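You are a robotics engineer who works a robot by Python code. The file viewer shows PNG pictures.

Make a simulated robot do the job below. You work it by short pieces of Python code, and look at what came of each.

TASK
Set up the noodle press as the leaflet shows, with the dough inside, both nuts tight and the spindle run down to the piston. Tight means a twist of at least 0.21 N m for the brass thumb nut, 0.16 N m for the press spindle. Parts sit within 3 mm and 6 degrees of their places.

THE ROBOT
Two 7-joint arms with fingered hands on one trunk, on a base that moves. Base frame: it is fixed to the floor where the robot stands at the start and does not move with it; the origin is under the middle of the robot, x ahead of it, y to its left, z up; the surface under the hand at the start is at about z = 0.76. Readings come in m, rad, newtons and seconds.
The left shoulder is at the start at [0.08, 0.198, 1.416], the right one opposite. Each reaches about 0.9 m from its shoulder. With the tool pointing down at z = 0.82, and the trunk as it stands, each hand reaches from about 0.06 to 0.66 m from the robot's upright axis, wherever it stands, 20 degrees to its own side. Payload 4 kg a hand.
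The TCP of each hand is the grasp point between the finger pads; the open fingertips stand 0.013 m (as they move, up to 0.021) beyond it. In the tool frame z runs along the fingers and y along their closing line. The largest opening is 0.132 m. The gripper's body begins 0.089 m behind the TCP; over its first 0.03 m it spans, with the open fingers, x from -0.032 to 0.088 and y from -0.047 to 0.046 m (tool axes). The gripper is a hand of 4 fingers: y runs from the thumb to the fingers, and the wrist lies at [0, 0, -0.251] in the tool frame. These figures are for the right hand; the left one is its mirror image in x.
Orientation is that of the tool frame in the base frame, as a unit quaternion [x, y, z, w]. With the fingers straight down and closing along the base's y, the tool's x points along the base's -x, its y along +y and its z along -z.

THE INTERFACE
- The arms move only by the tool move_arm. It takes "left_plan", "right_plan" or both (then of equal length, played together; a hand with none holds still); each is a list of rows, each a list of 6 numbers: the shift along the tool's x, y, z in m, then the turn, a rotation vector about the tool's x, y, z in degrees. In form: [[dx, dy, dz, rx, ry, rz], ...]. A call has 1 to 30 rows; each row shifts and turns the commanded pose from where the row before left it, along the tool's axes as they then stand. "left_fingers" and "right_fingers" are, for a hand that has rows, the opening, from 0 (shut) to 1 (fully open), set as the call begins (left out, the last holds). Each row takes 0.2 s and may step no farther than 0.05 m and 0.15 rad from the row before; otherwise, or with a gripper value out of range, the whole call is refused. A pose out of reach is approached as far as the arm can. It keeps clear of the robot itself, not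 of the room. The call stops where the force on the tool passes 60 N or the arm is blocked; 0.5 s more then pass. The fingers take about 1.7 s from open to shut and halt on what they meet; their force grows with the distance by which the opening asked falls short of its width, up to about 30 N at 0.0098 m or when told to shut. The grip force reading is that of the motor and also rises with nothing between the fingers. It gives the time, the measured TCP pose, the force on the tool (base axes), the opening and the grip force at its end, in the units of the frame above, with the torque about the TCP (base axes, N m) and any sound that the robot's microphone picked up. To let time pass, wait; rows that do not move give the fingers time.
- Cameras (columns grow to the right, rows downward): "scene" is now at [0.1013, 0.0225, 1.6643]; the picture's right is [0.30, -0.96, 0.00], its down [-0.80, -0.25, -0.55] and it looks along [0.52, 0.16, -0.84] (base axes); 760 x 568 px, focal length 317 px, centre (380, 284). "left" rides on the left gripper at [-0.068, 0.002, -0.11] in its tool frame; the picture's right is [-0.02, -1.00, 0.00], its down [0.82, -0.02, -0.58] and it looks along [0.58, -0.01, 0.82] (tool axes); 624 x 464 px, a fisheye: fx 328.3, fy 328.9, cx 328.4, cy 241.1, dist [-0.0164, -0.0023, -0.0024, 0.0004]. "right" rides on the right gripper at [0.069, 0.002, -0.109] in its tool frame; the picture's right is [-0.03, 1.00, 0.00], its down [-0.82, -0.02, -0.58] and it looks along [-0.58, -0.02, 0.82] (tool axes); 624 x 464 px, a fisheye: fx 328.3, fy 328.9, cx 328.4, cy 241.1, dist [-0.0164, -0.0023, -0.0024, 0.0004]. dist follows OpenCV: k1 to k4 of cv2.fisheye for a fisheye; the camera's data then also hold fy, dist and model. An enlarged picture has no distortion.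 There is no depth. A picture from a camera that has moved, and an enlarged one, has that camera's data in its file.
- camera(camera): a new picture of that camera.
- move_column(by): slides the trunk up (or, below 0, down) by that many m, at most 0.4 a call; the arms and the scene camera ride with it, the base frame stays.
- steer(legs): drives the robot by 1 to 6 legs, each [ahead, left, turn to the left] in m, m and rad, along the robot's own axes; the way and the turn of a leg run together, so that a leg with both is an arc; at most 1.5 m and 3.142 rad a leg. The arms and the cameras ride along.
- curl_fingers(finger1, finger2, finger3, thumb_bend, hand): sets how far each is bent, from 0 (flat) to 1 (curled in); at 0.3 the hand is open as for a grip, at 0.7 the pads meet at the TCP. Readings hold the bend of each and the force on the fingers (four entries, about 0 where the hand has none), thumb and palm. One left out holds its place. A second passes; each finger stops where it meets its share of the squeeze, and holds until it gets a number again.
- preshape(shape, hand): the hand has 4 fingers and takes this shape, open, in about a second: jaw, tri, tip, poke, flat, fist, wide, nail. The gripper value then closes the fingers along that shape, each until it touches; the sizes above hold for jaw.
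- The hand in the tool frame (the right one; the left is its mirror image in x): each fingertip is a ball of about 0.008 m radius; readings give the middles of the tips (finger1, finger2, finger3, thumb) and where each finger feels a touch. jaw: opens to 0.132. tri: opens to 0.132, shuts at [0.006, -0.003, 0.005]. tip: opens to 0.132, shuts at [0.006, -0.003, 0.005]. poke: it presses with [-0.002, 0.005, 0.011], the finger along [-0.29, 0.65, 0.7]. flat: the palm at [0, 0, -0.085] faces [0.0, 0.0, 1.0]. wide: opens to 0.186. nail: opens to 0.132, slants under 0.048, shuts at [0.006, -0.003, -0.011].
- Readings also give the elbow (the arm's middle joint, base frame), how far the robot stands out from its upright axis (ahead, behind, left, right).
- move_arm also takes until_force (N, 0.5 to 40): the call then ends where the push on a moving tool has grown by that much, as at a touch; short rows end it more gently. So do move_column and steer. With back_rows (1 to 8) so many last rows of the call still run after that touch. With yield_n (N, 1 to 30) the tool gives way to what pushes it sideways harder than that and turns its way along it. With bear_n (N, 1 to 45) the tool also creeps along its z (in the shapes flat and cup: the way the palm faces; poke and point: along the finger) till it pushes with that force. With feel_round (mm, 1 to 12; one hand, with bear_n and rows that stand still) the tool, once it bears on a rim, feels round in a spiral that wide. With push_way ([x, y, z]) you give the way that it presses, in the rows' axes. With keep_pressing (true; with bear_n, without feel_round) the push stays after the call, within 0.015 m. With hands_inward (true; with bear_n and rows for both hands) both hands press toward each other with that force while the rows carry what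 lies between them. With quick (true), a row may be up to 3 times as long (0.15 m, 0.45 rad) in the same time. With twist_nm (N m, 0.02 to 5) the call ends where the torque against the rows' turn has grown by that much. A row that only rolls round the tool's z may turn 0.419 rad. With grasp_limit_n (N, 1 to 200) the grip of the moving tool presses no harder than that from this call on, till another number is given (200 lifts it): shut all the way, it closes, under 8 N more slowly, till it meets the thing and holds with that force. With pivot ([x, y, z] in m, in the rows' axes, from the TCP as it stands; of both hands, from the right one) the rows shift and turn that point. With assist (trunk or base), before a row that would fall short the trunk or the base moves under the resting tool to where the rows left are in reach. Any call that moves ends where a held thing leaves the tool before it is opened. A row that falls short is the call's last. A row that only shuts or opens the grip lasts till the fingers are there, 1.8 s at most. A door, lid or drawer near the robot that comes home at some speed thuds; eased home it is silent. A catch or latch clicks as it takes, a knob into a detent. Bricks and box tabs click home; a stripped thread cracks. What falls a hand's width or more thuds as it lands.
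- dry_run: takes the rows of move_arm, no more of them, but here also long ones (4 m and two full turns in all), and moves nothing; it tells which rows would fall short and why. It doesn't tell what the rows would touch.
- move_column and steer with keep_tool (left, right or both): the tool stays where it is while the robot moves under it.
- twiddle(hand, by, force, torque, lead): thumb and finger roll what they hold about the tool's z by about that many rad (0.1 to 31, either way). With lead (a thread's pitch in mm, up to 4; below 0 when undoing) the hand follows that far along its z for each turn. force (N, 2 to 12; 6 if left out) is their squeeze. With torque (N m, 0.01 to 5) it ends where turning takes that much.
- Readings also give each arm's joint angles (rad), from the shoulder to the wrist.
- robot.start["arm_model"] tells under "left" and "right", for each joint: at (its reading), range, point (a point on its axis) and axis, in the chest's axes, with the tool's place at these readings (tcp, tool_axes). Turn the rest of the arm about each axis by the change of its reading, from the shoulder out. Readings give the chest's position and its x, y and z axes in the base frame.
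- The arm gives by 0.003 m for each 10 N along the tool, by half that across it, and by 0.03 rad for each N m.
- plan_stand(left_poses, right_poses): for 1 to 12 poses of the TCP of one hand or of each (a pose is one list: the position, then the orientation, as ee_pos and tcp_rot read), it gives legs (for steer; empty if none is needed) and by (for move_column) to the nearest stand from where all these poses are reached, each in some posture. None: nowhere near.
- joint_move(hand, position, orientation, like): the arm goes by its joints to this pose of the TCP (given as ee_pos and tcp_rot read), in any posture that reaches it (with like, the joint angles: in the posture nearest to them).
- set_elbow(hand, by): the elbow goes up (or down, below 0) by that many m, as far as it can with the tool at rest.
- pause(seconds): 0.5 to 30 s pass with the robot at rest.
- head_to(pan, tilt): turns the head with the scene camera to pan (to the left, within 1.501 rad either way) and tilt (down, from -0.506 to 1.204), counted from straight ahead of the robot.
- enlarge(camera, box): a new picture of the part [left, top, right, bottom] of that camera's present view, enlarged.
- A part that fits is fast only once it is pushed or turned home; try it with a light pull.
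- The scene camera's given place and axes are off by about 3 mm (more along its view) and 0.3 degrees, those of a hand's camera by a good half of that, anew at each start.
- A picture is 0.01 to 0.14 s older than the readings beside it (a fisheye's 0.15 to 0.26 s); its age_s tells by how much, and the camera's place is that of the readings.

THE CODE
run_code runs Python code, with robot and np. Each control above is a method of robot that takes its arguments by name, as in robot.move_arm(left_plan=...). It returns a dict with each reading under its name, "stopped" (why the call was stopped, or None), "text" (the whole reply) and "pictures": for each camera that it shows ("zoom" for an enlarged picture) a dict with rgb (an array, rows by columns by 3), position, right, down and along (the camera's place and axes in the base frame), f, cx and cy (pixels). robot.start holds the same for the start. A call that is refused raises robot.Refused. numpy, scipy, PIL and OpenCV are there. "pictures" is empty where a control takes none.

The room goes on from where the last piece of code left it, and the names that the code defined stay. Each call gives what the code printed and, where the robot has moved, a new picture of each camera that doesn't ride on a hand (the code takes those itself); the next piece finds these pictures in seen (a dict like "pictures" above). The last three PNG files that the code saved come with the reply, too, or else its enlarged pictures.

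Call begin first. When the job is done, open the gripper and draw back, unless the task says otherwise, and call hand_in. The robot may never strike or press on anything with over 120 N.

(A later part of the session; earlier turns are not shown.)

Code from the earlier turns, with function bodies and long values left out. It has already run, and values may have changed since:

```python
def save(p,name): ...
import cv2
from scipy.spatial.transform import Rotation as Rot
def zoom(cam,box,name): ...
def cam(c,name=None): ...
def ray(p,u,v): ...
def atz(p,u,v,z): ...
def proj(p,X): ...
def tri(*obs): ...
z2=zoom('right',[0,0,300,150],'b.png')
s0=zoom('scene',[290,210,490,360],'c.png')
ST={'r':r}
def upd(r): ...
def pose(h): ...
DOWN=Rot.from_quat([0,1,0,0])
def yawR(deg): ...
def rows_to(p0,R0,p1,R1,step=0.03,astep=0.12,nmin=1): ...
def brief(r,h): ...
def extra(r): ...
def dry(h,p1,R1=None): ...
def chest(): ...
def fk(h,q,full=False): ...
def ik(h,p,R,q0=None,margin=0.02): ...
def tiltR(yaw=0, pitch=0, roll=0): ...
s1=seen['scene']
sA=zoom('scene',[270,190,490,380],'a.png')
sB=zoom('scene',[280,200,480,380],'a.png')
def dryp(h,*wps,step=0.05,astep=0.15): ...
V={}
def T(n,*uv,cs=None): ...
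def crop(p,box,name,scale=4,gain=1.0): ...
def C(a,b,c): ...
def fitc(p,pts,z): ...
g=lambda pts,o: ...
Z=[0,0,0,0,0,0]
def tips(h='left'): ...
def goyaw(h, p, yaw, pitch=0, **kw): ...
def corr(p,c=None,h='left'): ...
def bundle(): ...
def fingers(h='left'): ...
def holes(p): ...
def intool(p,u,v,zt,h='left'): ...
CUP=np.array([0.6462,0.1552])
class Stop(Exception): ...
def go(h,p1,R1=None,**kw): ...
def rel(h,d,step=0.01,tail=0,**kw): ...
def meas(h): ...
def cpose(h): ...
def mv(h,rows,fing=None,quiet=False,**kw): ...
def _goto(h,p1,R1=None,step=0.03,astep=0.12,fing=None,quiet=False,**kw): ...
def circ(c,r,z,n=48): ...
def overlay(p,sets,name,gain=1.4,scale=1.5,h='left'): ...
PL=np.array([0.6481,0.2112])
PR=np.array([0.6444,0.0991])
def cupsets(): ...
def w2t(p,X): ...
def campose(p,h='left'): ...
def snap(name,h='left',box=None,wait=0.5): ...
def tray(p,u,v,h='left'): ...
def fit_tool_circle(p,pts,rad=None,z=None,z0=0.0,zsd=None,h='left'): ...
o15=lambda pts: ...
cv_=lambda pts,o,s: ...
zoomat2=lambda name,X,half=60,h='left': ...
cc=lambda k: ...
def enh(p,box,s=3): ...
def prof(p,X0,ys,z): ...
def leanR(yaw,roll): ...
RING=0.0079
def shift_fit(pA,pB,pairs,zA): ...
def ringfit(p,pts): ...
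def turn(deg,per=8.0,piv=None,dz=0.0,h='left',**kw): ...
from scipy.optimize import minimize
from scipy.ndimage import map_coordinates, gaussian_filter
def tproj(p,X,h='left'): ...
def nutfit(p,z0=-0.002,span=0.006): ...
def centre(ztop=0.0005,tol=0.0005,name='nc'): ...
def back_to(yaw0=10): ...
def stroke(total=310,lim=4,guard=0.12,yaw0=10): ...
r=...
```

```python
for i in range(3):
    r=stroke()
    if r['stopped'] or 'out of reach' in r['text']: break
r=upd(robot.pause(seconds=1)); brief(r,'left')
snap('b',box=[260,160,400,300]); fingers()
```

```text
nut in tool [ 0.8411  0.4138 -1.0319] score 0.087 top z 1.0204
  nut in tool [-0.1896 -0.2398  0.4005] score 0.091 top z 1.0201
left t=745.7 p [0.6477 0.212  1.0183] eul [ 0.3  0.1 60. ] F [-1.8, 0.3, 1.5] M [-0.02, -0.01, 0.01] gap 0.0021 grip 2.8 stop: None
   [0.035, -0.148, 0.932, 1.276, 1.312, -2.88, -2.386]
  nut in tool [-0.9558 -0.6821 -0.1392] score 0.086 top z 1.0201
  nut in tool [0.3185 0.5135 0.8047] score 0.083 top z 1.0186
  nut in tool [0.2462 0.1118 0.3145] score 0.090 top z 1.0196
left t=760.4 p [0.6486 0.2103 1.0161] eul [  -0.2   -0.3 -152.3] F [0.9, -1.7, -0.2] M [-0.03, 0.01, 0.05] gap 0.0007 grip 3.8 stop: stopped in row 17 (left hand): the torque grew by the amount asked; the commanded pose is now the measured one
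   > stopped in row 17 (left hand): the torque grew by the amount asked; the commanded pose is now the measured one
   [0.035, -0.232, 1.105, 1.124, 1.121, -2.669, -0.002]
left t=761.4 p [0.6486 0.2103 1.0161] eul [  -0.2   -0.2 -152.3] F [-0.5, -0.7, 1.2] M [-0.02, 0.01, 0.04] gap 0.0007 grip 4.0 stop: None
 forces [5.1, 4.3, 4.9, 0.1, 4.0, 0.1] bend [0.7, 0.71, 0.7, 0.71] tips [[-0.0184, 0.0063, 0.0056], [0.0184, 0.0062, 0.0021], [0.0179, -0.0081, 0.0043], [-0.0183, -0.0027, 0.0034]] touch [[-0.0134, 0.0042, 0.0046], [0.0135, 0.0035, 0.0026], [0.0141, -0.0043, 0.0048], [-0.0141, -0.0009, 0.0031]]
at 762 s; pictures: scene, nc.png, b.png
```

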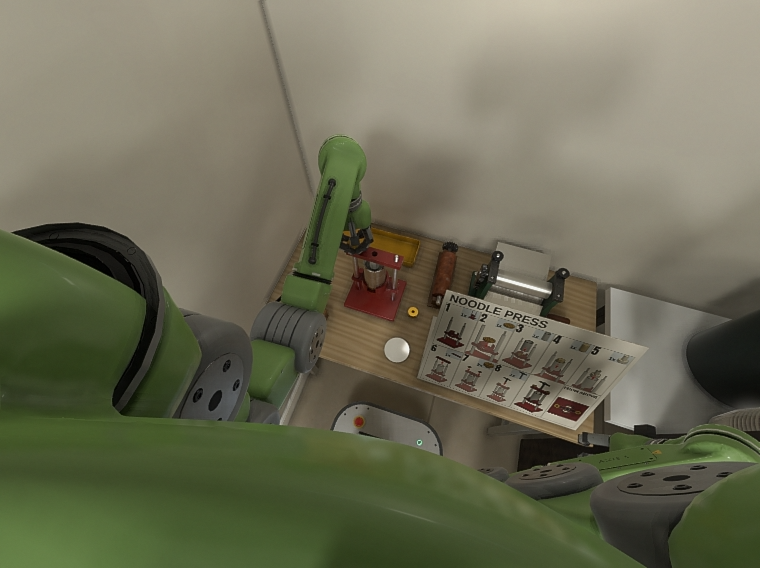

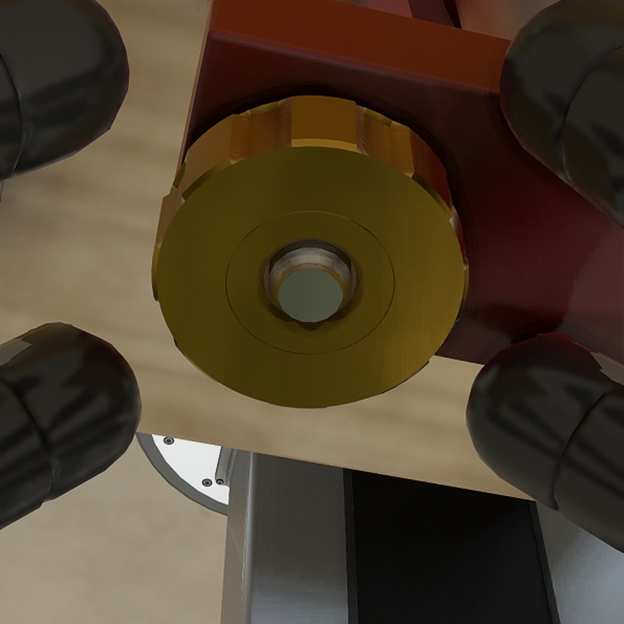

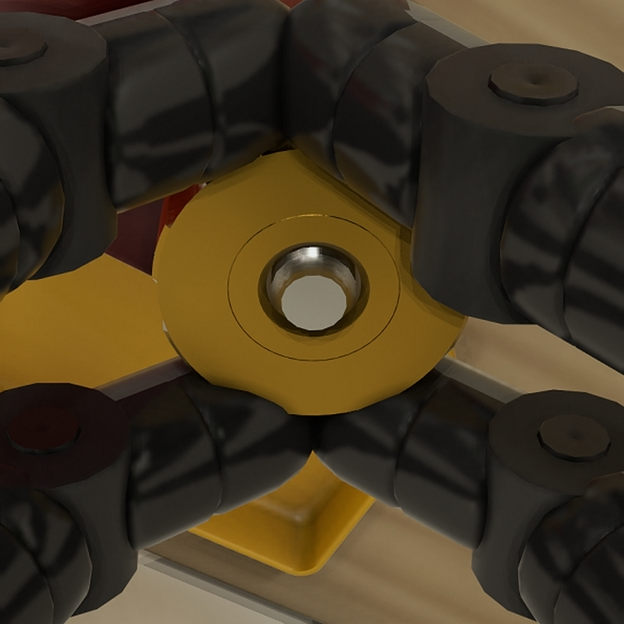

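```python
def torque(n=3,h='left'):
    v=[]
    for i in range(n):
        r=upd(robot.pause(seconds=0.5)); v.append(r[h+'_moment'][2])
    return float(np.mean(v))
r=mv('left',[Z]*4,0.25,quiet=True)
r=turn(-60,per=15,quiet=True)
c=centre()
t0=torque(4); print('zero',t0)
r=mv('left',[Z]*8,0.0,grasp_limit_n=5,quiet=True)
r=mv('left',[Z]*4,0.0,grasp_limit_n=16); fingers()
snap('a',box=[260,160,400,300])
for i in range(6):
    r=mv('left',[[0,0,0,0,0,1.5]]*2+[Z]*2,quiet=True); tq=torque(2)-t0
    print(i,'torque %.3f'%tq,'yaw %.1f'%np.degrees((meas('left')[1]*DOWN.inv()).as_euler('xyz')[2]),ST['r']['left_wrist_force'],ST['r']['left_finger forces'])
    if tq>0.28: break
fingers(); snap('b',box=[260,160,400,300])
```

```text
nut in tool [ 0.1114 -0.2261 -3.3182] score 0.118 top z 1.0195
  nut in tool [-0.8312  0.0428  1.2442] score 0.119 top z 1.0195
  nut in tool [-0.1581 -0.0668  0.7   ] score 0.120 top z 1.0197
zero 0.012499999999999999
left t=773.2 p [0.6509 0.2106 1.0184] eul [ -0.3  -0.  -92.8] F [3.4, 1.1, -0.1] M [0.02, -0.01, -0.06] gap 0.0 grip 15.8 stop: None
 forces [26.8, 17.2, 16.1, 0.0, 0.1, 0.1] bend [0.73, 0.72, 0.71, 0.72] tips [[-0.0184, 0.0012, 0.0038], [0.0185, 0.0044, 0.0056], [0.0184, -0.0061, 0.0034], [-0.0205, -0.0052, 0.004]] touch [[-0.0161, -0.0013, 0.0039], [0.0153, 0.0016, 0.005], [0.0137, -0.005, 0.0033], None]
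0 torque -0.043 yaw -95.7 [4.9, 0.8, 1.0] [32.8, 21.4, 17.6, 0.0, 0.0, 0.0]
1 torque -0.042 yaw -98.4 [4.9, 2.0, 0.8] [31.0, 22.6, 18.2, 0.1, 0.1, 0.1]
2 torque 0.013 yaw -101.4 [3.6, 1.1, -0.5] [30.9, 21.7, 17.8, 0.1, 0.1, 0.0]
3 torque -0.002 yaw -104.4 [3.4, 1.0, -0.3] [26.8, 29.5, 0.0, 0.0, 0.0, 0.0]
4 torque -0.017 yaw -107.2 [7.2, 3.6, -0.1] [24.9, 20.0, 14.8, 0.0, 0.1, 0.0]
5 torque -0.012 yaw -110.4 [8.3, 2.0, 0.6] [24.4, 20.7, 13.4, 0.1, 0.0, 0.0]
 forces [24.4, 20.7, 13.4, 0.1, 0.0, 0.0] bend [0.7, 0.74, 0.7, 0.73] tips [[-0.0185, 0.0062, 0.0074], [0.0186, -0.0019, 0.0033], [0.0181, -0.008, 0.0038], [-0.0201, 0.0003, 0.0023]] touch [[-0.0156, 0.0031, 0.0062], [0.0144, -0.0025, 0.0039], [0.0139, -0.0056, 0.0052], None]
at 786 s; pictures: scene, nc.png, a.png, b.png
```

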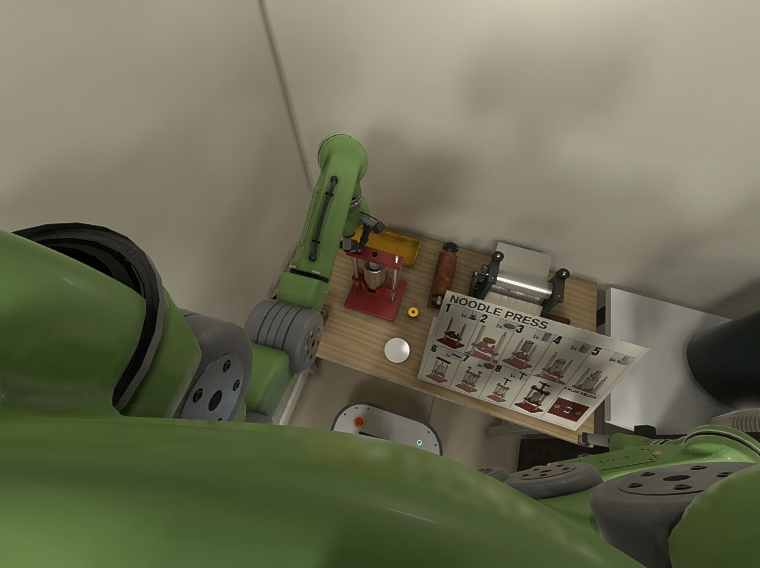

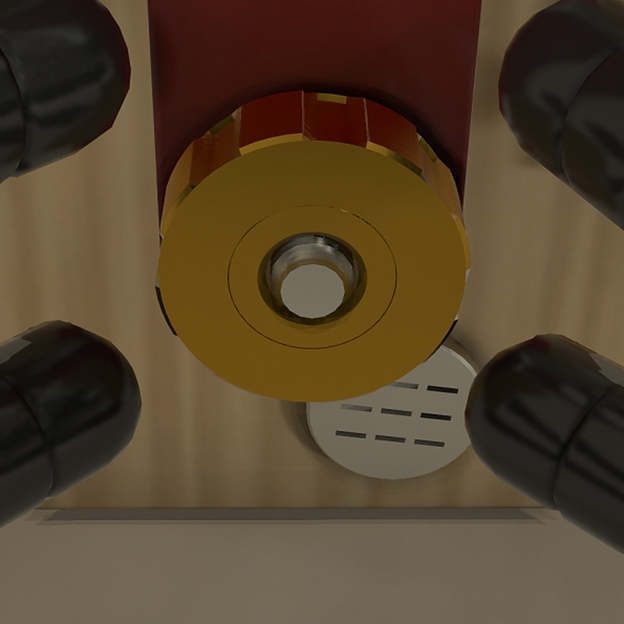

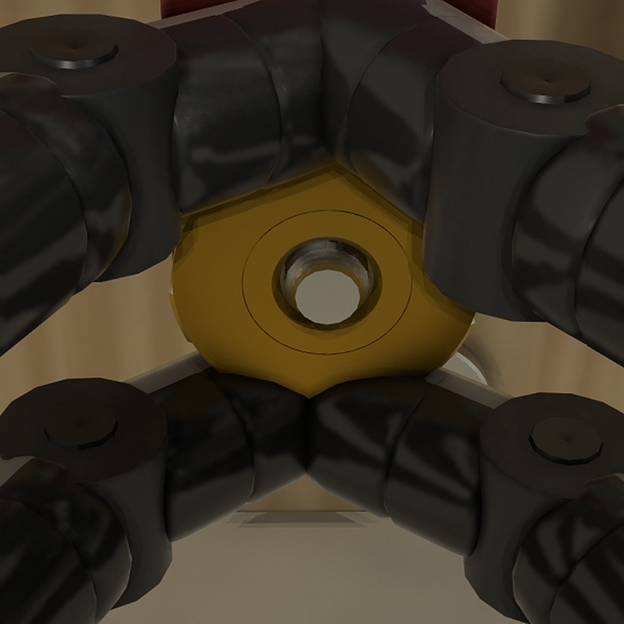

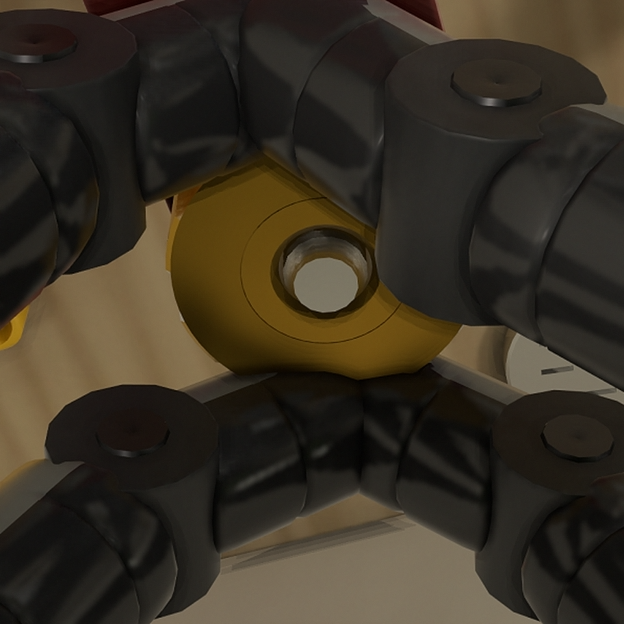

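```python
r=mv('left',[Z]*5,0.33,grasp_limit_n=200); fingers()
c=centre()
r=rel('left',[-0.018,0,0],0.003,tail=2)
def nutfit2(p,x0=0.018,z0=0.0005,span=0.004):
    g=np.asarray(p['rgb']).astype(float).mean(2); lg=np.log(g+5)
    dark=np.clip(cv2.medianBlur((lg*40).astype('uint8'),7).astype(float)/40-lg,0,0.25)
    q=corr(p);P,R=p['tcp']
    def score(c,im):
        uv=proj(q,P+R.apply(circ(c,RING,c[2],90))); return map_coordinates(im,[uv[:,1],uv[:,0]],order=1).mean()
    d3=gaussian_filter(dark,2.5); d1=gaussian_filter(dark,1.0)
    cand=sorted([(score((x0+x,y,z0),d3),x0+x,y) for x in np.arange(-span,span,0.0004) for y in np.arange(-span,span,0.0004)],reverse=True); best=None
    for s,x,y in cand[:6]:
        c=np.array([x,y,z0])*1000
        for im in (d3,d1):
            o=minimize(lambda c:-score(c/1000,im),c,method='Nelder-Mead',options=dict(xatol=0.01,fatol=1e-5,initial_simplex=c+np.array([[0,0,0],[.3,0,0],[0,.3,0],[-.6,0,-1]]))); c=o.x
        if best is None or o.fun<best[0]: best=(o.fun,c/1000)
    return best[1],-best[0]
def centre2(ztop=0.0005,tol=0.0006):
    for i in range(4):
        p=snap('nd',box=[265,200,385,320]); c,s=nutfit2(p); d=c-np.array([0.018,0,ztop])
        print('  nut in tool',c*1000,'score %.3f'%s,'top z %.4f'%(p['tcp'][0][2]-c[2])); assert s>0.04
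        if np.linalg.norm(d[:2])<tol and abs(d[2])<0.001: return c
        if i<3: rel('left',d,0.002,tail=1,quiet=True)
    return c
c=centre2()
```

```text
left t=788.1 p [0.6499 0.2115 1.0203] eul [  -0.4    0.  -110.5] F [0.2, -0.4, 0.7] M [0.03, 0.0, -0.05] gap 0.0446 grip 0.1 stop: None
 forces [0.0, 0.0, 0.1, 0.0, 0.0, 0.0] bend [0.57, 0.57, 0.57, 0.57] tips [[-0.0183, 0.03, 0.0053], [0.0182, 0.0295, 0.0046], [0.0177, -0.0298, 0.0053], [-0.018, -0.0296, 0.0055]] touch None
  nut in tool [-0.6074 -0.5648  0.595 ] score 0.115 top z 1.0187
  nut in tool [ 0.3405  1.1677 -0.0757] score 0.122 top z 1.0194
  nut in tool [ 0.1415 -0.365   0.7165] score 0.118 top z 1.0186
left t=792.4 p [0.6412 0.1932 1.02  ] eul [  -0.4    0.  -110.5] F [0.0, 0.3, -0.5] M [0.01, -0.01, -0.02] gap 0.0446 grip 0.0 stop: None
  nut in tool [18.1332 -1.099   1.1481] score 0.131 top z 1.0186
  nut in tool [17.7404 -0.4015  0.9187] score 0.131 top z 1.0192
at 794 s; pictures: scene, nc.png, nd.png
```

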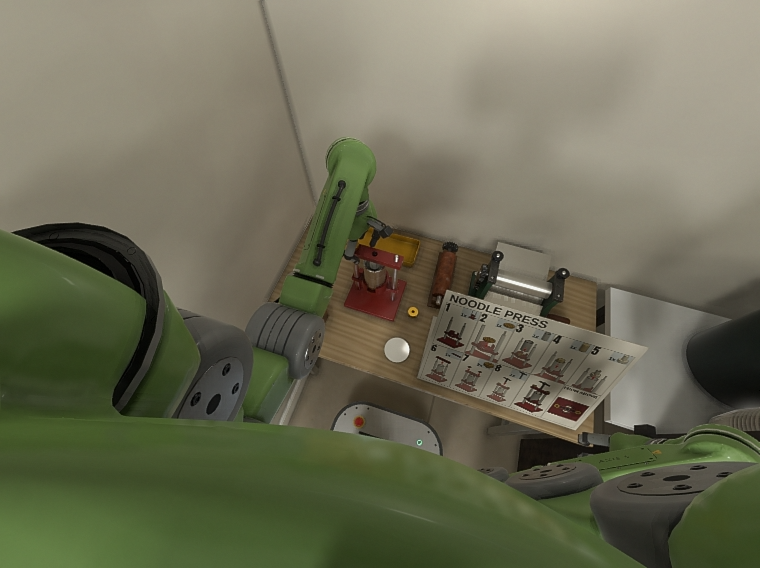

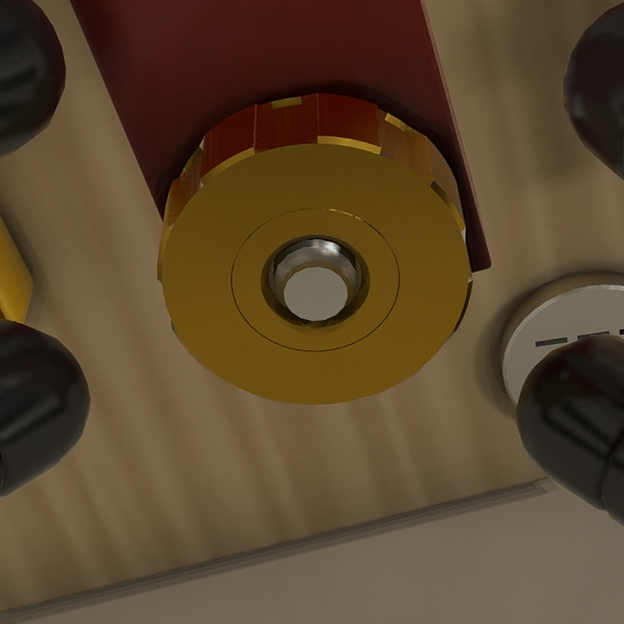

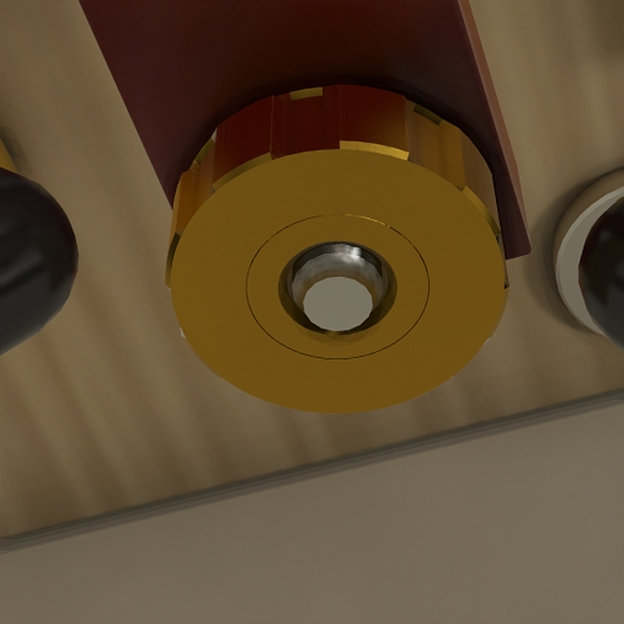

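```python
def wrench(n=2,h='left'):
    F=[];M=[]
    for i in range(n):
        r=upd(robot.pause(seconds=0.6)); F.append(r[h+'_wrist_force']);M.append(r[h+'_moment'])
    return np.mean(F,0),np.mean(M,0)
def tq_about(piv,F0,M0,n=2):
    F,M=wrench(n); F=F-F0; M=M-M0
    R=meas('left')[1]; rr=-R.apply([piv[0],piv[1],0]); return (M+np.cross(rr,F))[2],F
def yawnow(): return np.degrees((meas('left')[1]*DOWN.inv()).as_euler('xyz')[2])
F0,M0=wrench(4); print(F0,M0)
r=mv('left',[Z]*8,0.0,grasp_limit_n=8,quiet=True); fingers()
r=mv('left',[Z]*5,0.0,grasp_limit_n=20); fingers()
snap('a',box=[265,200,385,320])
piv=[0.018,0.0,0.0]
print(tq_about(piv,F0,M0))
for i in range(6):
    r=mv('left',[[0,0,0,0,0,1.5]]*2+[Z],quiet=True,pivot=piv); tq,F=tq_about(piv,F0,M0)
    print(i,'torque %.3f'%tq,'yaw %.1f'%yawnow(),F,ST['r']['left_finger forces'])
    if tq>0.27: break
fingers(); snap('b',box=[265,200,385,320])
```

```text
[ 0.175 -0.225 -0.05 ] [ 0.005   0.005  -0.0075]
 forces [0.0, 6.2, 7.2, 0.0, 0.0, 0.1] bend [0.71, 0.64, 0.63, 0.7] tips [[-0.0176, 0.0061, 0.0061], [0.0185, 0.0186, 0.0041], [0.0178, -0.02, 0.0039], [-0.0174, -0.0053, 0.0045]] touch [None, [0.0189, 0.0145, 0.0052], [0.0166, -0.0154, 0.0058], None]
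left t=804.3 p [0.6416 0.1932 1.0193] eul [  -0.4    0.  -110.5] F [-0.6, 0.0, -2.3] M [-0.05, 0.0, -0.1] gap 0.0054 grip 20.3 stop: None
 forces [0.0, 16.5, 17.2, 0.1, 0.0, 0.0] bend [0.71, 0.64, 0.63, 0.7] tips [[-0.0176, 0.0061, 0.0061], [0.0187, 0.0179, 0.0042], [0.0178, -0.02, 0.0039], [-0.0175, -0.0043, 0.0034]] touch [None, [0.0186, 0.0135, 0.0033], [0.0178, -0.0148, 0.0053], None]
(np.float64(-0.07367470575066687), array([-1.025, -0.175, -1.9  ]))
0 torque 0.039 yaw -113.5 [-0.925 -0.925 -1.15 ] [0.0, 16.4, 16.7, 0.1, 0.1, 0.0]
1 torque 0.094 yaw -116.2 [-0.725  0.175 -1.35 ] [0.1, 17.0, 16.7, 0.0, 0.1, 0.0]
2 torque 0.137 yaw -119.1 [-1.075 -0.175 -1.65 ] [0.0, 16.5, 17.1, 0.1, 0.0, 0.1]
3 torque 0.207 yaw -121.8 [-0.925  1.175 -0.95 ] [0.1, 16.9, 17.6, 0.1, 0.0, 0.0]
4 torque 0.199 yaw -124.8 [-1.625 -0.075 -0.2  ] [0.0, 16.8, 17.8, 0.1, 0.0, 0.1]
5 torque 0.260 yaw -128.0 [ 1.175 -0.525 -0.7  ] [0.1, 18.1, 17.0, 0.1, 0.0, 0.0]
 forces [0.1, 18.1, 17.0, 0.1, 0.0, 0.0] bend [0.71, 0.64, 0.64, 0.7] tips [[-0.0176, 0.0061, 0.0061], [0.0187, 0.0179, 0.0042], [0.0181, -0.0189, 0.0052], [-0.0175, -0.0043, 0.0034]] touch [None, [0.018, 0.0144, 0.0041], [0.0178, -0.0138, 0.0051], None]
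at 818 s; pictures: scene, a.png, b.png
```

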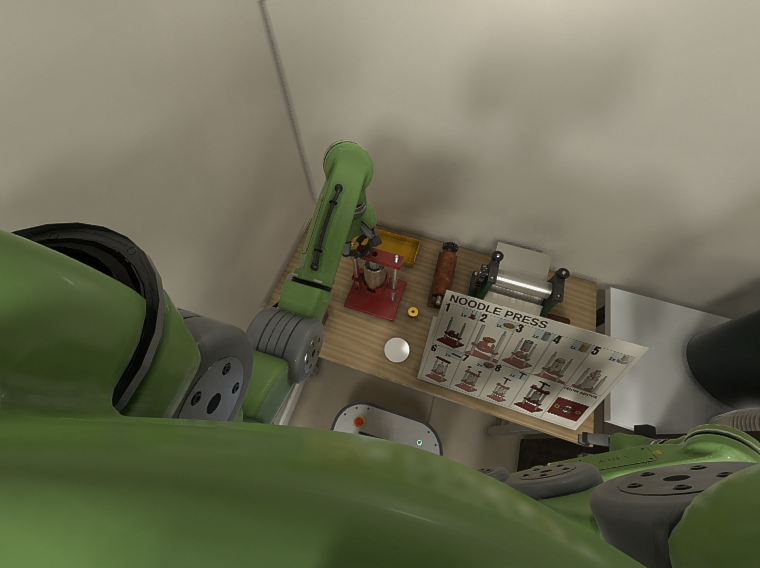

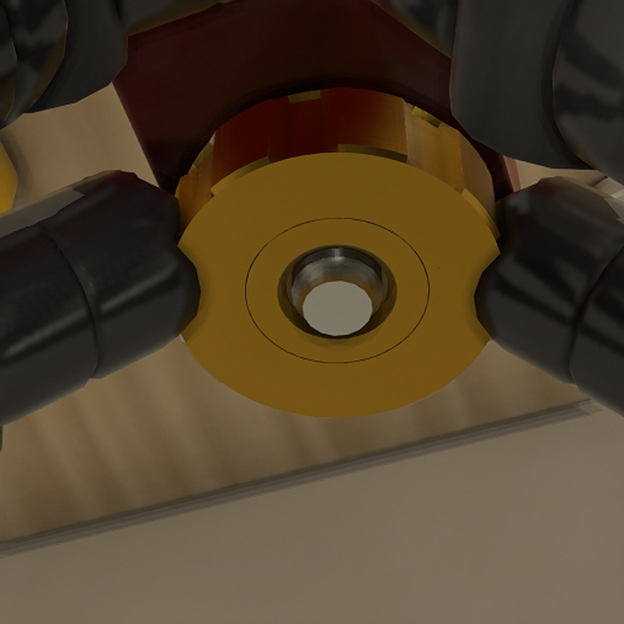

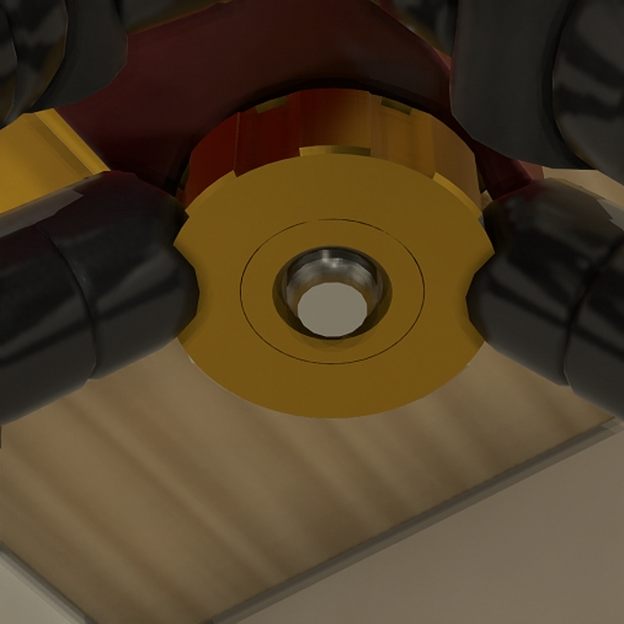

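```python
for i in range(5):
    r=mv('left',[[0,0,0,0,0,1.0]]*2+[Z],quiet=True,pivot=piv); tq,F=tq_about(piv,F0,M0,4)
    print(i,'torque %.3f'%tq,'yaw %.1f'%yawnow(),F,ST['r']['left_finger forces'])
    if tq>0.30: break
snap('b',box=[265,200,385,320])
```

```text
0 torque 0.241 yaw -130.1 [-0.6   -0.325 -0.625] [0.0, 17.6, 17.6, 0.0, 0.0, 0.0]
1 torque 0.215 yaw -131.9 [-1.575  1.8   -0.175] [0.0, 16.8, 18.9, 0.1, 0.0, 0.1]
2 torque 0.230 yaw -134.2 [-0.6   1.4  -1.45] [0.0, 17.3, 18.7, 0.0, 0.1, 0.0]
3 torque 0.241 yaw -135.8 [-0.55   0.125 -1.1  ] [0.1, 17.9, 18.2, 0.0, 0.0, 0.1]
4 torque 0.264 yaw -137.8 [ 0.825 -0.65  -1.025] [0.0, 18.7, 17.9, 0.1, 0.0, 0.1]
at 834 s; pictures: scene, b.png
```

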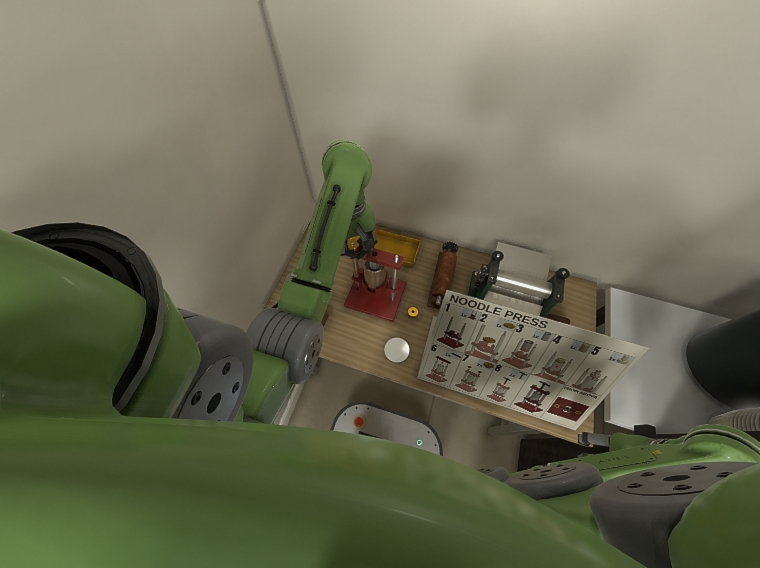

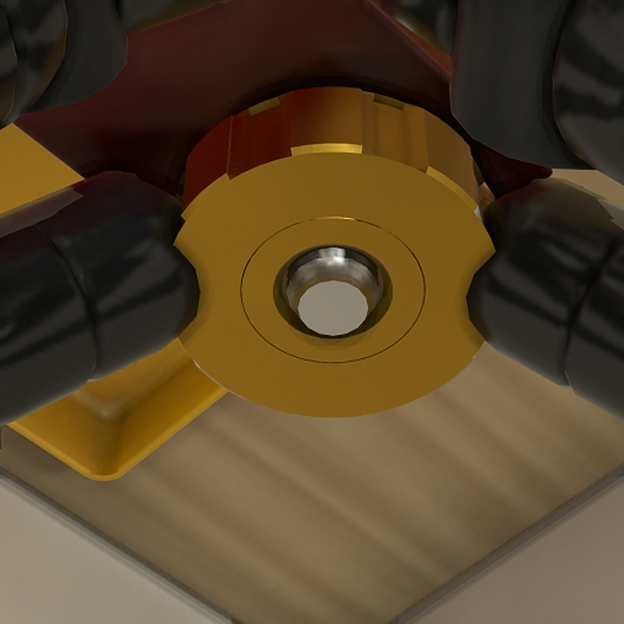

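```python
hist=[]
for i in range(8):
    r=mv('left',[[0,0,0,0,0,1.5]]*2+[Z],quiet=True,pivot=piv); tq,F=tq_about(piv,F0,M0,4); hist.append(tq)
    print(i,'torque %.3f'%tq,'yaw %.1f'%yawnow(),F,ST['r']['left_finger forces'])
    if tq>0.33 or (len(hist)>1 and np.mean(hist[-2:])>0.30): break
snap('b',box=[265,200,385,320])
```

```text
0 torque 0.262 yaw -141.0 [ 0.075 -0.425 -0.875] [0.1, 18.9, 17.9, 0.1, 0.0, 0.0]
1 torque 0.259 yaw -144.0 [-0.05  0.05 -1.2 ] [0.0, 18.6, 18.5, 0.0, 0.0, 0.1]
2 torque 0.259 yaw -146.9 [-0.45   0.275  1.   ] [0.1, 18.9, 19.0, 0.0, 0.0, 0.0]
3 torque 0.302 yaw -149.9 [-1.4   1.8  -0.75] [0.0, 18.0, 20.2, 0.0, 0.0, 0.0]
4 torque 0.322 yaw -152.8 [-0.475  0.225 -0.45 ] [0.1, 19.3, 19.4, 0.1, 0.1, 0.1]
at 851 s; pictures: scene, b.png
```

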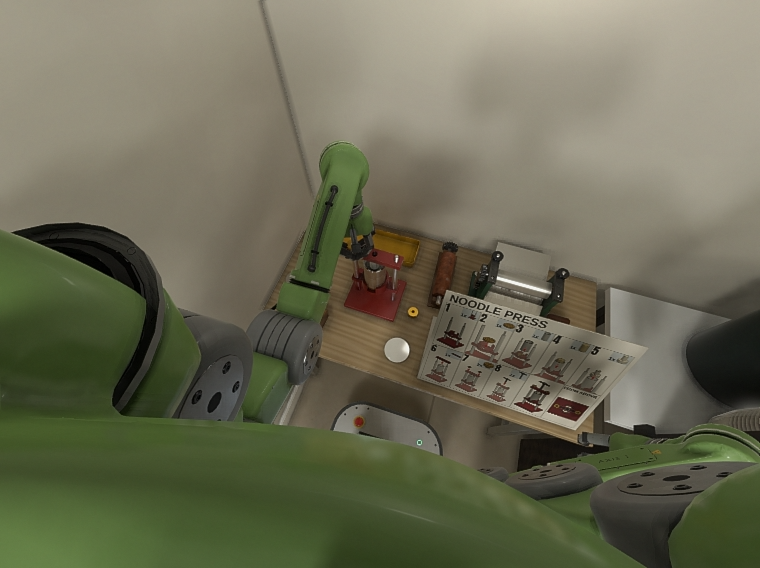

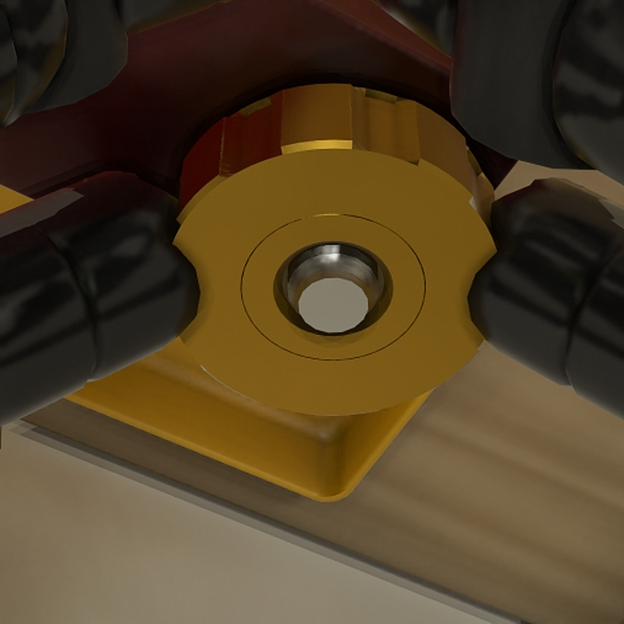

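```python
r=mv('left',[Z]*6,0.33,grasp_limit_n=200); fingers()
snap('a',box=[265,200,385,320])
r=rel('left',[0,0,-0.035],0.005,until_force=4)
ST['yawleft']=yawnow()
def onx(p,u,v,x):
    o,d=tray(p,u,v); return o+d*(x-o[0])/d[0]
p=V['w1']
print('mid joint',onx(p,143,219,-0.029),'distal',onx(p,205,173,-0.028))
print('outer edge',[onx(p,u,v,-0.018) for u,v in [(113,260),(112,330),(116,225),(549,280),(552,380)]])
print('far: distal',onx(p,222,255,0.008))
print('leaflet corners',tri((z2,575,487),(s1,328.5,281.5)),tri((sB,587,290),(sA,614,244)),atz(cc('g1'),108,566,0.762),atz(cc('g1'),99,569,0.762))
```

```text
left t=852.5 p [0.6319 0.2021 1.0198] eul [  -0.3   -0.2 -153.3] F [-0.3, 0.0, -0.9] M [0.0, -0.03, 0.0] gap 0.0421 grip 0.0 stop: None
 forces [0.0, 0.0, 0.0, 0.0, 0.1, 0.0] bend [0.57, 0.57, 0.57, 0.58] tips [[-0.0176, 0.028, 0.0059], [0.0189, 0.0294, 0.0046], [0.0182, -0.0301, 0.0054], [-0.0176, -0.0301, 0.0058]] touch None
left t=855.1 p [0.6307 0.2023 1.0525] eul [  -0.3   -0.2 -153.3] F [0.7, -0.2, 0.0] M [0.02, 0.01, 0.0] gap 0.0421 grip 0.1 stop: None
mid joint [-0.029   0.0511 -0.045 ] distal [-0.028   0.0431 -0.0137]
outer edge [array([-0.018 ,  0.0636, -0.0496]), array([-0.018 ,  0.0499, -0.0743]), array([-0.018 ,  0.0739, -0.0309]), array([-0.018 , -0.0614, -0.0554]), array([-0.018 , -0.0451, -0.0865])]
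far: distal [ 0.008   0.0429 -0.0123]
leaflet corners (array([ 0.5943, -0.0328,  1.0291]), [3.83, 3.83]) (array([ 0.5925, -0.0331,  1.0243]), [0.08, 0.08]) [ 0.4406 -0.0298  0.762 ] [ 0.4379 -0.0308  0.762 ]
at 855 s; pictures: scene, a.png
```

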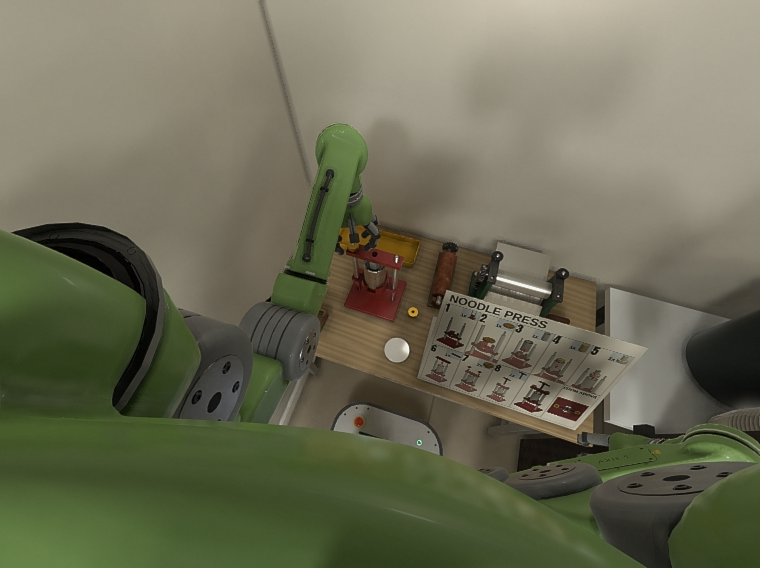

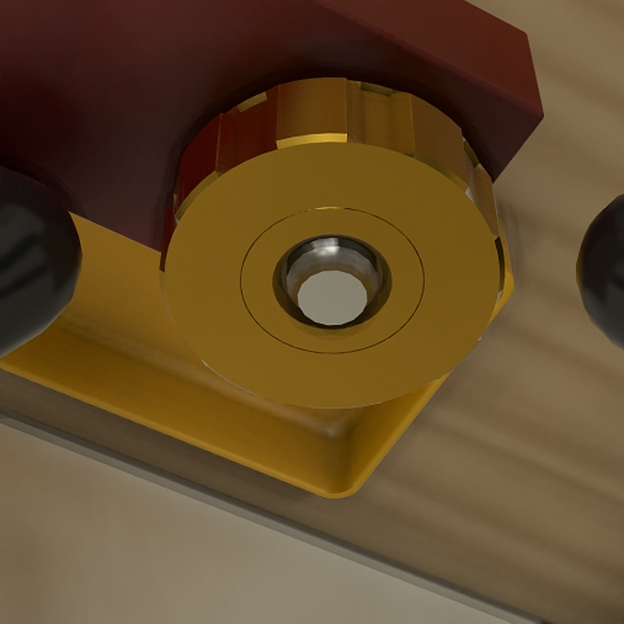

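```python
def seg(a,b,n=8): return np.linspace(np.array(a,float),np.array(b,float),n)
def hand_pts(ty=0.029):
    P=[];Rr=[]
    def add(S,r): P.extend(S);Rr.extend([r]*len(S))
    for sx in(-.018,.018):
        for sy in(-1,1):
            add(seg((sx,sy*.035,-.09),(sx,sy*.055,-.042),5),.0135);add(seg((sx,sy*.055,-.042),(sx,sy*(ty+.014),-.013),4),.012);add(seg((sx,sy*(ty+.014),-.013),(sx,sy*ty,.005),3),.009)
    for sx in(-.018,0,.018):
        for sy in(-.032,0,.032): add(seg((sx,sy,-.10),(sx,sy,-.125),3),.017)
    add(seg((-.03,0,-.125),(-.07,0,-.12),4),.012);add([np.array([-.075,0,-.117])],.022)
    add(seg((0,0,-.14),(0,0,-.18),3),.038);add(seg((0,0,-.205),(0,0,-.25),3),.06)
    return np.array(P),np.array(Rr)
def box_pts(x0,x1,y0,y1,z0,z1,d=0.008):
    g=np.meshgrid(*[np.linspace(a,b,max(2,int((b-a)/d)+1)) for a,b in((x0,x1),(y0,y1),(z0,z1))]); return np.stack([a.ravel() for a in g],1)
def cyl_pts(c,r,z0,z1): return np.vstack([circ(c,r,z,12) for z in np.arange(z0,z1+.001,.008)])
OB={'postR':cyl_pts(PR,.008,.77,1.02),'postL':cyl_pts(PL,.008,.77,1.02),'bar':box_pts(.628,.664,.085,.226,.986,1.002),'bracket':box_pts(.631,.66,.085,.225,.846,.858),
'cup':cyl_pts(CUP,.038,.846,.882),'barrel':cyl_pts(CUP,.029,.88,.96),'base':box_pts(.594,.717,.074,.234,.76,.772),
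'leaflet':np.array([[.439+.155*t,y,.762+.265*t] for t in np.linspace(0,1,40) for y in np.arange(-.031,-.2,-.01)]),'saucer':cyl_pts([.498,.046],.037,.766,.767),
'roller':box_pts(.64,.86,-.075,-.015,.76,.82,.012),'spindle':box_pts(.485,.54,.255,.35,.76,.865,.012)}
from scipy.spatial import cKDTree
KD={k:cKDTree(v) for k,v in OB.items()}
def clearance(p,R,ty=0.029):
    P,Rr=hand_pts(ty);Wd=p+R.apply(P)
    w=p+R.apply([0,0,-.251]); sh=np.array([.246,.198]); d=np.r_[sh-w[:2],0]; d/=np.linalg.norm(d)
    fa=seg(w,w+.2*d,6); Wd=np.vstack([Wd,fa]);Rr=np.r_[Rr,[.048]*6]
    out={k:float((t.query(Wd)[0]-Rr).min()) for k,t in KD.items()}
    return out
N2=np.array([0.6201,0.0297]); res=[]
for yaw in range(-320,41,10):
    for pitch in range(-35,36,5):
        R=tiltR(yaw,pitch)
        for px in (-.018,.018):
            if (R.apply([px,0,0])[2])>1e-6: continue
            p=np.r_[N2,0.7705]-R.apply([px,0,.005]); c=clearance(p,R); k=min(c,key=c.get); res.append((c[k],yaw,pitch,px,k))
res.sort(reverse=True)
for x in res[:16]: print(x)
print([x for x in res if abs(x[2])<=10][:6])
```

```text
(0.0028689727758519253, -40, 0, 0.018, 'roller')
(0.0028689727758519253, -220, 0, -0.018, 'roller')
(0.0010729072502693518, -180, 0, 0.018, 'bar')
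(0.0010729072502693449, 0, 0, -0.018, 'bar')
(0.001048054037833597, -220, 35, 0.018, 'leaflet')
(0.0001826629600076915, -50, 0, 0.018, 'leaflet')
(0.0001826629600076915, -230, 0, -0.018, 'leaflet')
(-9.160750387126118e-05, -20, -15, -0.018, 'bracket')
(-9.160750387126118e-05, -200, 15, 0.018, 'bracket')
(-0.00026466321343924376, -40, -30, -0.018, 'leaflet')
(-0.00026466321343924376, -220, 30, 0.018, 'leaflet')
(-0.0015756956069087526, -210, -30, -0.018, 'postR')
(-0.0015756956069087596, -30, 30, 0.018, 'postR')
(-0.0016431717390097576, -20, -10, -0.018, 'base')
(-0.0016431717390097576, -200, 10, 0.018, 'base')
(-0.0018632600427462079, -10, 0, -0.018, 'bar')
[(0.0028689727758519253, -40, 0, 0.018, 'roller'), (0.0028689727758519253, -220, 0, -0.018, 'roller'), (0.0010729072502693518, -180, 0, 0.018, 'bar'), (0.0010729072502693449, 0, 0, -0.018, 'bar'), (0.0001826629600076915, -50, 0, 0.018, 'leaflet'), (0.0001826629600076915, -230, 0, -0.018, 'leaflet')]
at 855 s; pictures: none, as the robot has not moved
```

```python
print('roller base',atz(s0,566,341,.762),atz(s0,606,352,.762),atz(cc('v3'),432,215,.768),atz(cc('v3'),433,80,.768))
print('axle end',tri((s0,606,331),(sB,562,333),(cc('v3'),460,216)))
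print('leaflet foot',atz(cc('v3'),448,235,.762),atz(cc('v3'),435,348,.762))
OB['roller']=np.vstack([box_pts(.668,.87,-.075,-.012,.76,.768,.01),box_pts(.67,.86,-.068,-.022,.76,.815,.01)]); KD['roller']=cKDTree(OB['roller'])
def genR(yaw,lean,az):
    # wrist displaced towards azimuth az by the lean
    ax=np.array([-np.sin(np.radians(az)),np.cos(np.radians(az)),0]); return Rot.from_rotvec(ax*np.radians(lean))*tiltR(yaw)
res=[]
for yaw in range(-320,41,10):
    for lean in range(0,36,4):
        for az in (range(90,271,15) if lean else [0]):
            R=genR(yaw,lean,az); hx=R.apply([1,0,0])[2]; hy=R.apply([0,1,0])[2]
            if abs(hx)*.018+abs(hy)*.009<0.0036:
                p=np.r_[N2,0.7715]-R.apply([0,0,.005]); c=clearance(p,R,.019); k=min(c,key=c.get); res.append((round(c[k],4),'wedge',yaw,lean,az,k))
            if abs(hy)*.02<0.003:
                px=-.018 if hx>0 else .018
                p=np.r_[N2,0.7715]-R.apply([px,0,.005]); c=clearance(p,R,.027); k=min(c,key=c.get); res.append((round(c[k],4),px,yaw,lean,az,k))
res.sort(key=lambda x:-x[0])
for x in res[:20]: print(x)
```

```text
roller base [ 0.6611 -0.0081  0.762 ] [ 0.6605 -0.0432  0.762 ] [ 0.6573 -0.0015  0.768 ] [ 0.8539 -0.0018  0.768 ]
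axle end (array([ 0.6607, -0.0365,  0.7935]), [0.81, 1.62, 2.41])
leaflet foot [ 0.6283 -0.0308  0.762 ] [ 0.4445 -0.0306  0.762 ]
(0.0103, 'wedge', -100, 16, 165, 'base')
(0.0073, 'wedge', -270, 12, 165, 'bar')
(0.0073, 'wedge', -260, 12, 165, 'bar')
(0.0073, 'wedge', -100, 12, 165, 'bar')
(0.0073, 'wedge', -90, 12, 165, 'bar')
(0.0073, 'wedge', -80, 12, 165, 'bar')
(0.0067, 'wedge', -110, 12, 165, 'base')
(0.0065, 'wedge', -280, 16, 165, 'cup')
(0.0058, -0.018, -210, 32, 165, 'postR')
(0.0058, 0.018, -30, 32, 165, 'postR')
(0.0054, 'wedge', -110, 16, 165, 'base')
(0.0053, -0.018, -240, 16, 150, 'bar')
(0.0053, 0.018, -60, 16, 150, 'bar')
(0.0045, 'wedge', -120, 12, 165, 'base')
(0.0044, -0.018, -250, 12, 150, 'bar')
(0.0044, 0.018, -70, 12, 150, 'bar')
(0.004, 'wedge', -110, 16, 150, 'base')
(0.0039, -0.018, -210, 28, 165, 'postR')
(0.0039, 0.018, -30, 28, 165, 'postR')
(0.0033, 0.018, -40, 0, 0, 'leaflet')
at 855 s; pictures: none, as the robot has not moved
```

```python
OB['roller']=np.vstack([box_pts(.657,.86,-.07,-.002,.76,.768,.008),box_pts(.66,.86,-.062,-.012,.76,.815,.008)]); KD['roller']=cKDTree(OB['roller'])
res=[]
for yaw in range(-295,-244,5):
    for lean in range(10,23,2):
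        for az in range(155,186,5):
            R=genR(yaw,lean,az); hx=R.apply([1,0,0])[2]; hy=R.apply([0,1,0])[2]
            dh=abs(hx)*.018+abs(hy)*.009
            if dh>0.004: continue
            p=np.r_[N2,0.7725]-R.apply([0,0,.005]); cs=[clearance(p+[0,0,dz],R,.019) for dz in (0,0.018)]
            c={k:min(x[k] for x in cs) for k in cs[0]}; k=min(c,key=c.get); res.append((round(c[k],4),yaw,lean,az,k,round(dh,4),{k:round(v,3) for k,v in c.items() if v<0.025}))
res.sort(key=lambda x:-x[0])
for x in res[:10]: print(x)
print('free spots')
out=[]
for x in np.arange(0.53,0.585,0.005):
    for y in np.arange(0.04,0.14,0.01):
        for yaw in (-270,-225,-180,-135,0):
            c=clearance(np.array([x,y,0.776]),tiltR(yaw),.022); k=min(c,key=c.get); out.append((round(c[k],4),round(x,3),round(y,3),yaw,k))
out.sort(reverse=True); print([o for o in out if o[2]<=0.08][:5]); print(out[:3])
```

```text
(0.0132, -275, 20, 170, 'base', np.float64(0.0036), {'bracket': 0.022, 'cup': 0.015, 'barrel': 0.024, 'base': 0.013, 'leaflet': 0.014, 'saucer': 0.024, 'roller': 0.014})
(0.013, -275, 22, 170, 'base', np.float64(0.0039), {'bracket': 0.022, 'cup': 0.018, 'base': 0.013, 'leaflet': 0.016, 'saucer': 0.022, 'roller': 0.015})
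(0.0125, -270, 16, 165, 'cup', np.float64(0.0037), {'postR': 0.024, 'bar': 0.015, 'bracket': 0.018, 'cup': 0.013, 'barrel': 0.021, 'base': 0.016, 'leaflet': 0.016, 'roller': 0.016})
(0.0122, -275, 18, 170, 'leaflet', np.float64(0.0033), {'bar': 0.024, 'bracket': 0.023, 'cup': 0.014, 'barrel': 0.021, 'base': 0.014, 'leaflet': 0.012, 'roller': 0.013})
(0.0122, -270, 18, 170, 'leaflet', np.float64(0.0037), {'bar': 0.024, 'bracket': 0.019, 'cup': 0.017, 'base': 0.017, 'leaflet': 0.012, 'saucer': 0.025, 'roller': 0.016})
(0.0109, -270, 14, 165, 'bar', np.float64(0.0032), {'postR': 0.023, 'bar': 0.011, 'bracket': 0.019, 'cup': 0.011, 'barrel': 0.019, 'base': 0.017, 'leaflet': 0.014, 'roller': 0.015})
(0.0109, -265, 14, 165, 'bar', np.float64(0.0035), {'postR': 0.021, 'bar': 0.011, 'bracket': 0.015, 'cup': 0.015, 'barrel': 0.024, 'base': 0.016, 'leaflet': 0.014, 'roller': 0.016})
(0.0109, -260, 14, 165, 'bar', np.float64(0.0038), {'postR': 0.018, 'bar': 0.011, 'bracket': 0.011, 'cup': 0.021, 'base': 0.014, 'leaflet': 0.014, 'roller': 0.017})
(0.0108, -275, 16, 170, 'leaflet', np.float64(0.0029), {'postR': 0.022, 'bar': 0.019, 'bracket': 0.024, 'cup': 0.012, 'barrel': 0.019, 'base': 0.014, 'leaflet': 0.011, 'roller': 0.012})
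(0.0108, -270, 16, 170, 'leaflet', np.float64(0.0033), {'bar': 0.019, 'bracket': 0.02, 'cup': 0.015, 'barrel': 0.023, 'base': 0.017, 'leaflet': 0.011, 'roller': 0.015})
free spots
[(0.0097, np.float64(0.53), np.float64(0.08), -270, 'saucer'), (0.0094, np.float64(0.545), np.float64(0.05), -135, 'saucer'), (0.0094, np.float64(0.53), np.float64(0.08), 0, 'saucer'), (0.0094, np.float64(0.53), np.float64(0.08), -180, 'saucer'), (0.0082, np.float64(0.545), np.float64(0.04), -225, 'saucer')]
[(0.0197, np.float64(0.53), np.float64(0.13), -270, 'cup'), (0.0191, np.float64(0.53), np.float64(0.13), -135, 'base'), (0.0179, np.float64(0.545), np.float64(0.13), -180, 'saucer')]
at 855 s; pictures: none, as the robot has not moved
```

```python
p=cam('scene','s0.png')
uv=proj(cc('scene') if False else corr(p,h='scene') if False else p,np.r_[N2,0.776]);print(uv)
u,v=uv[0]
z=zoom('scene',[int(u-90),int(v-90),int(u+70),int(v+50)],'s1.png')
```

```text
[[412.2944 312.8466]]
at 855 s; pictures: s0.png, s1.png
```

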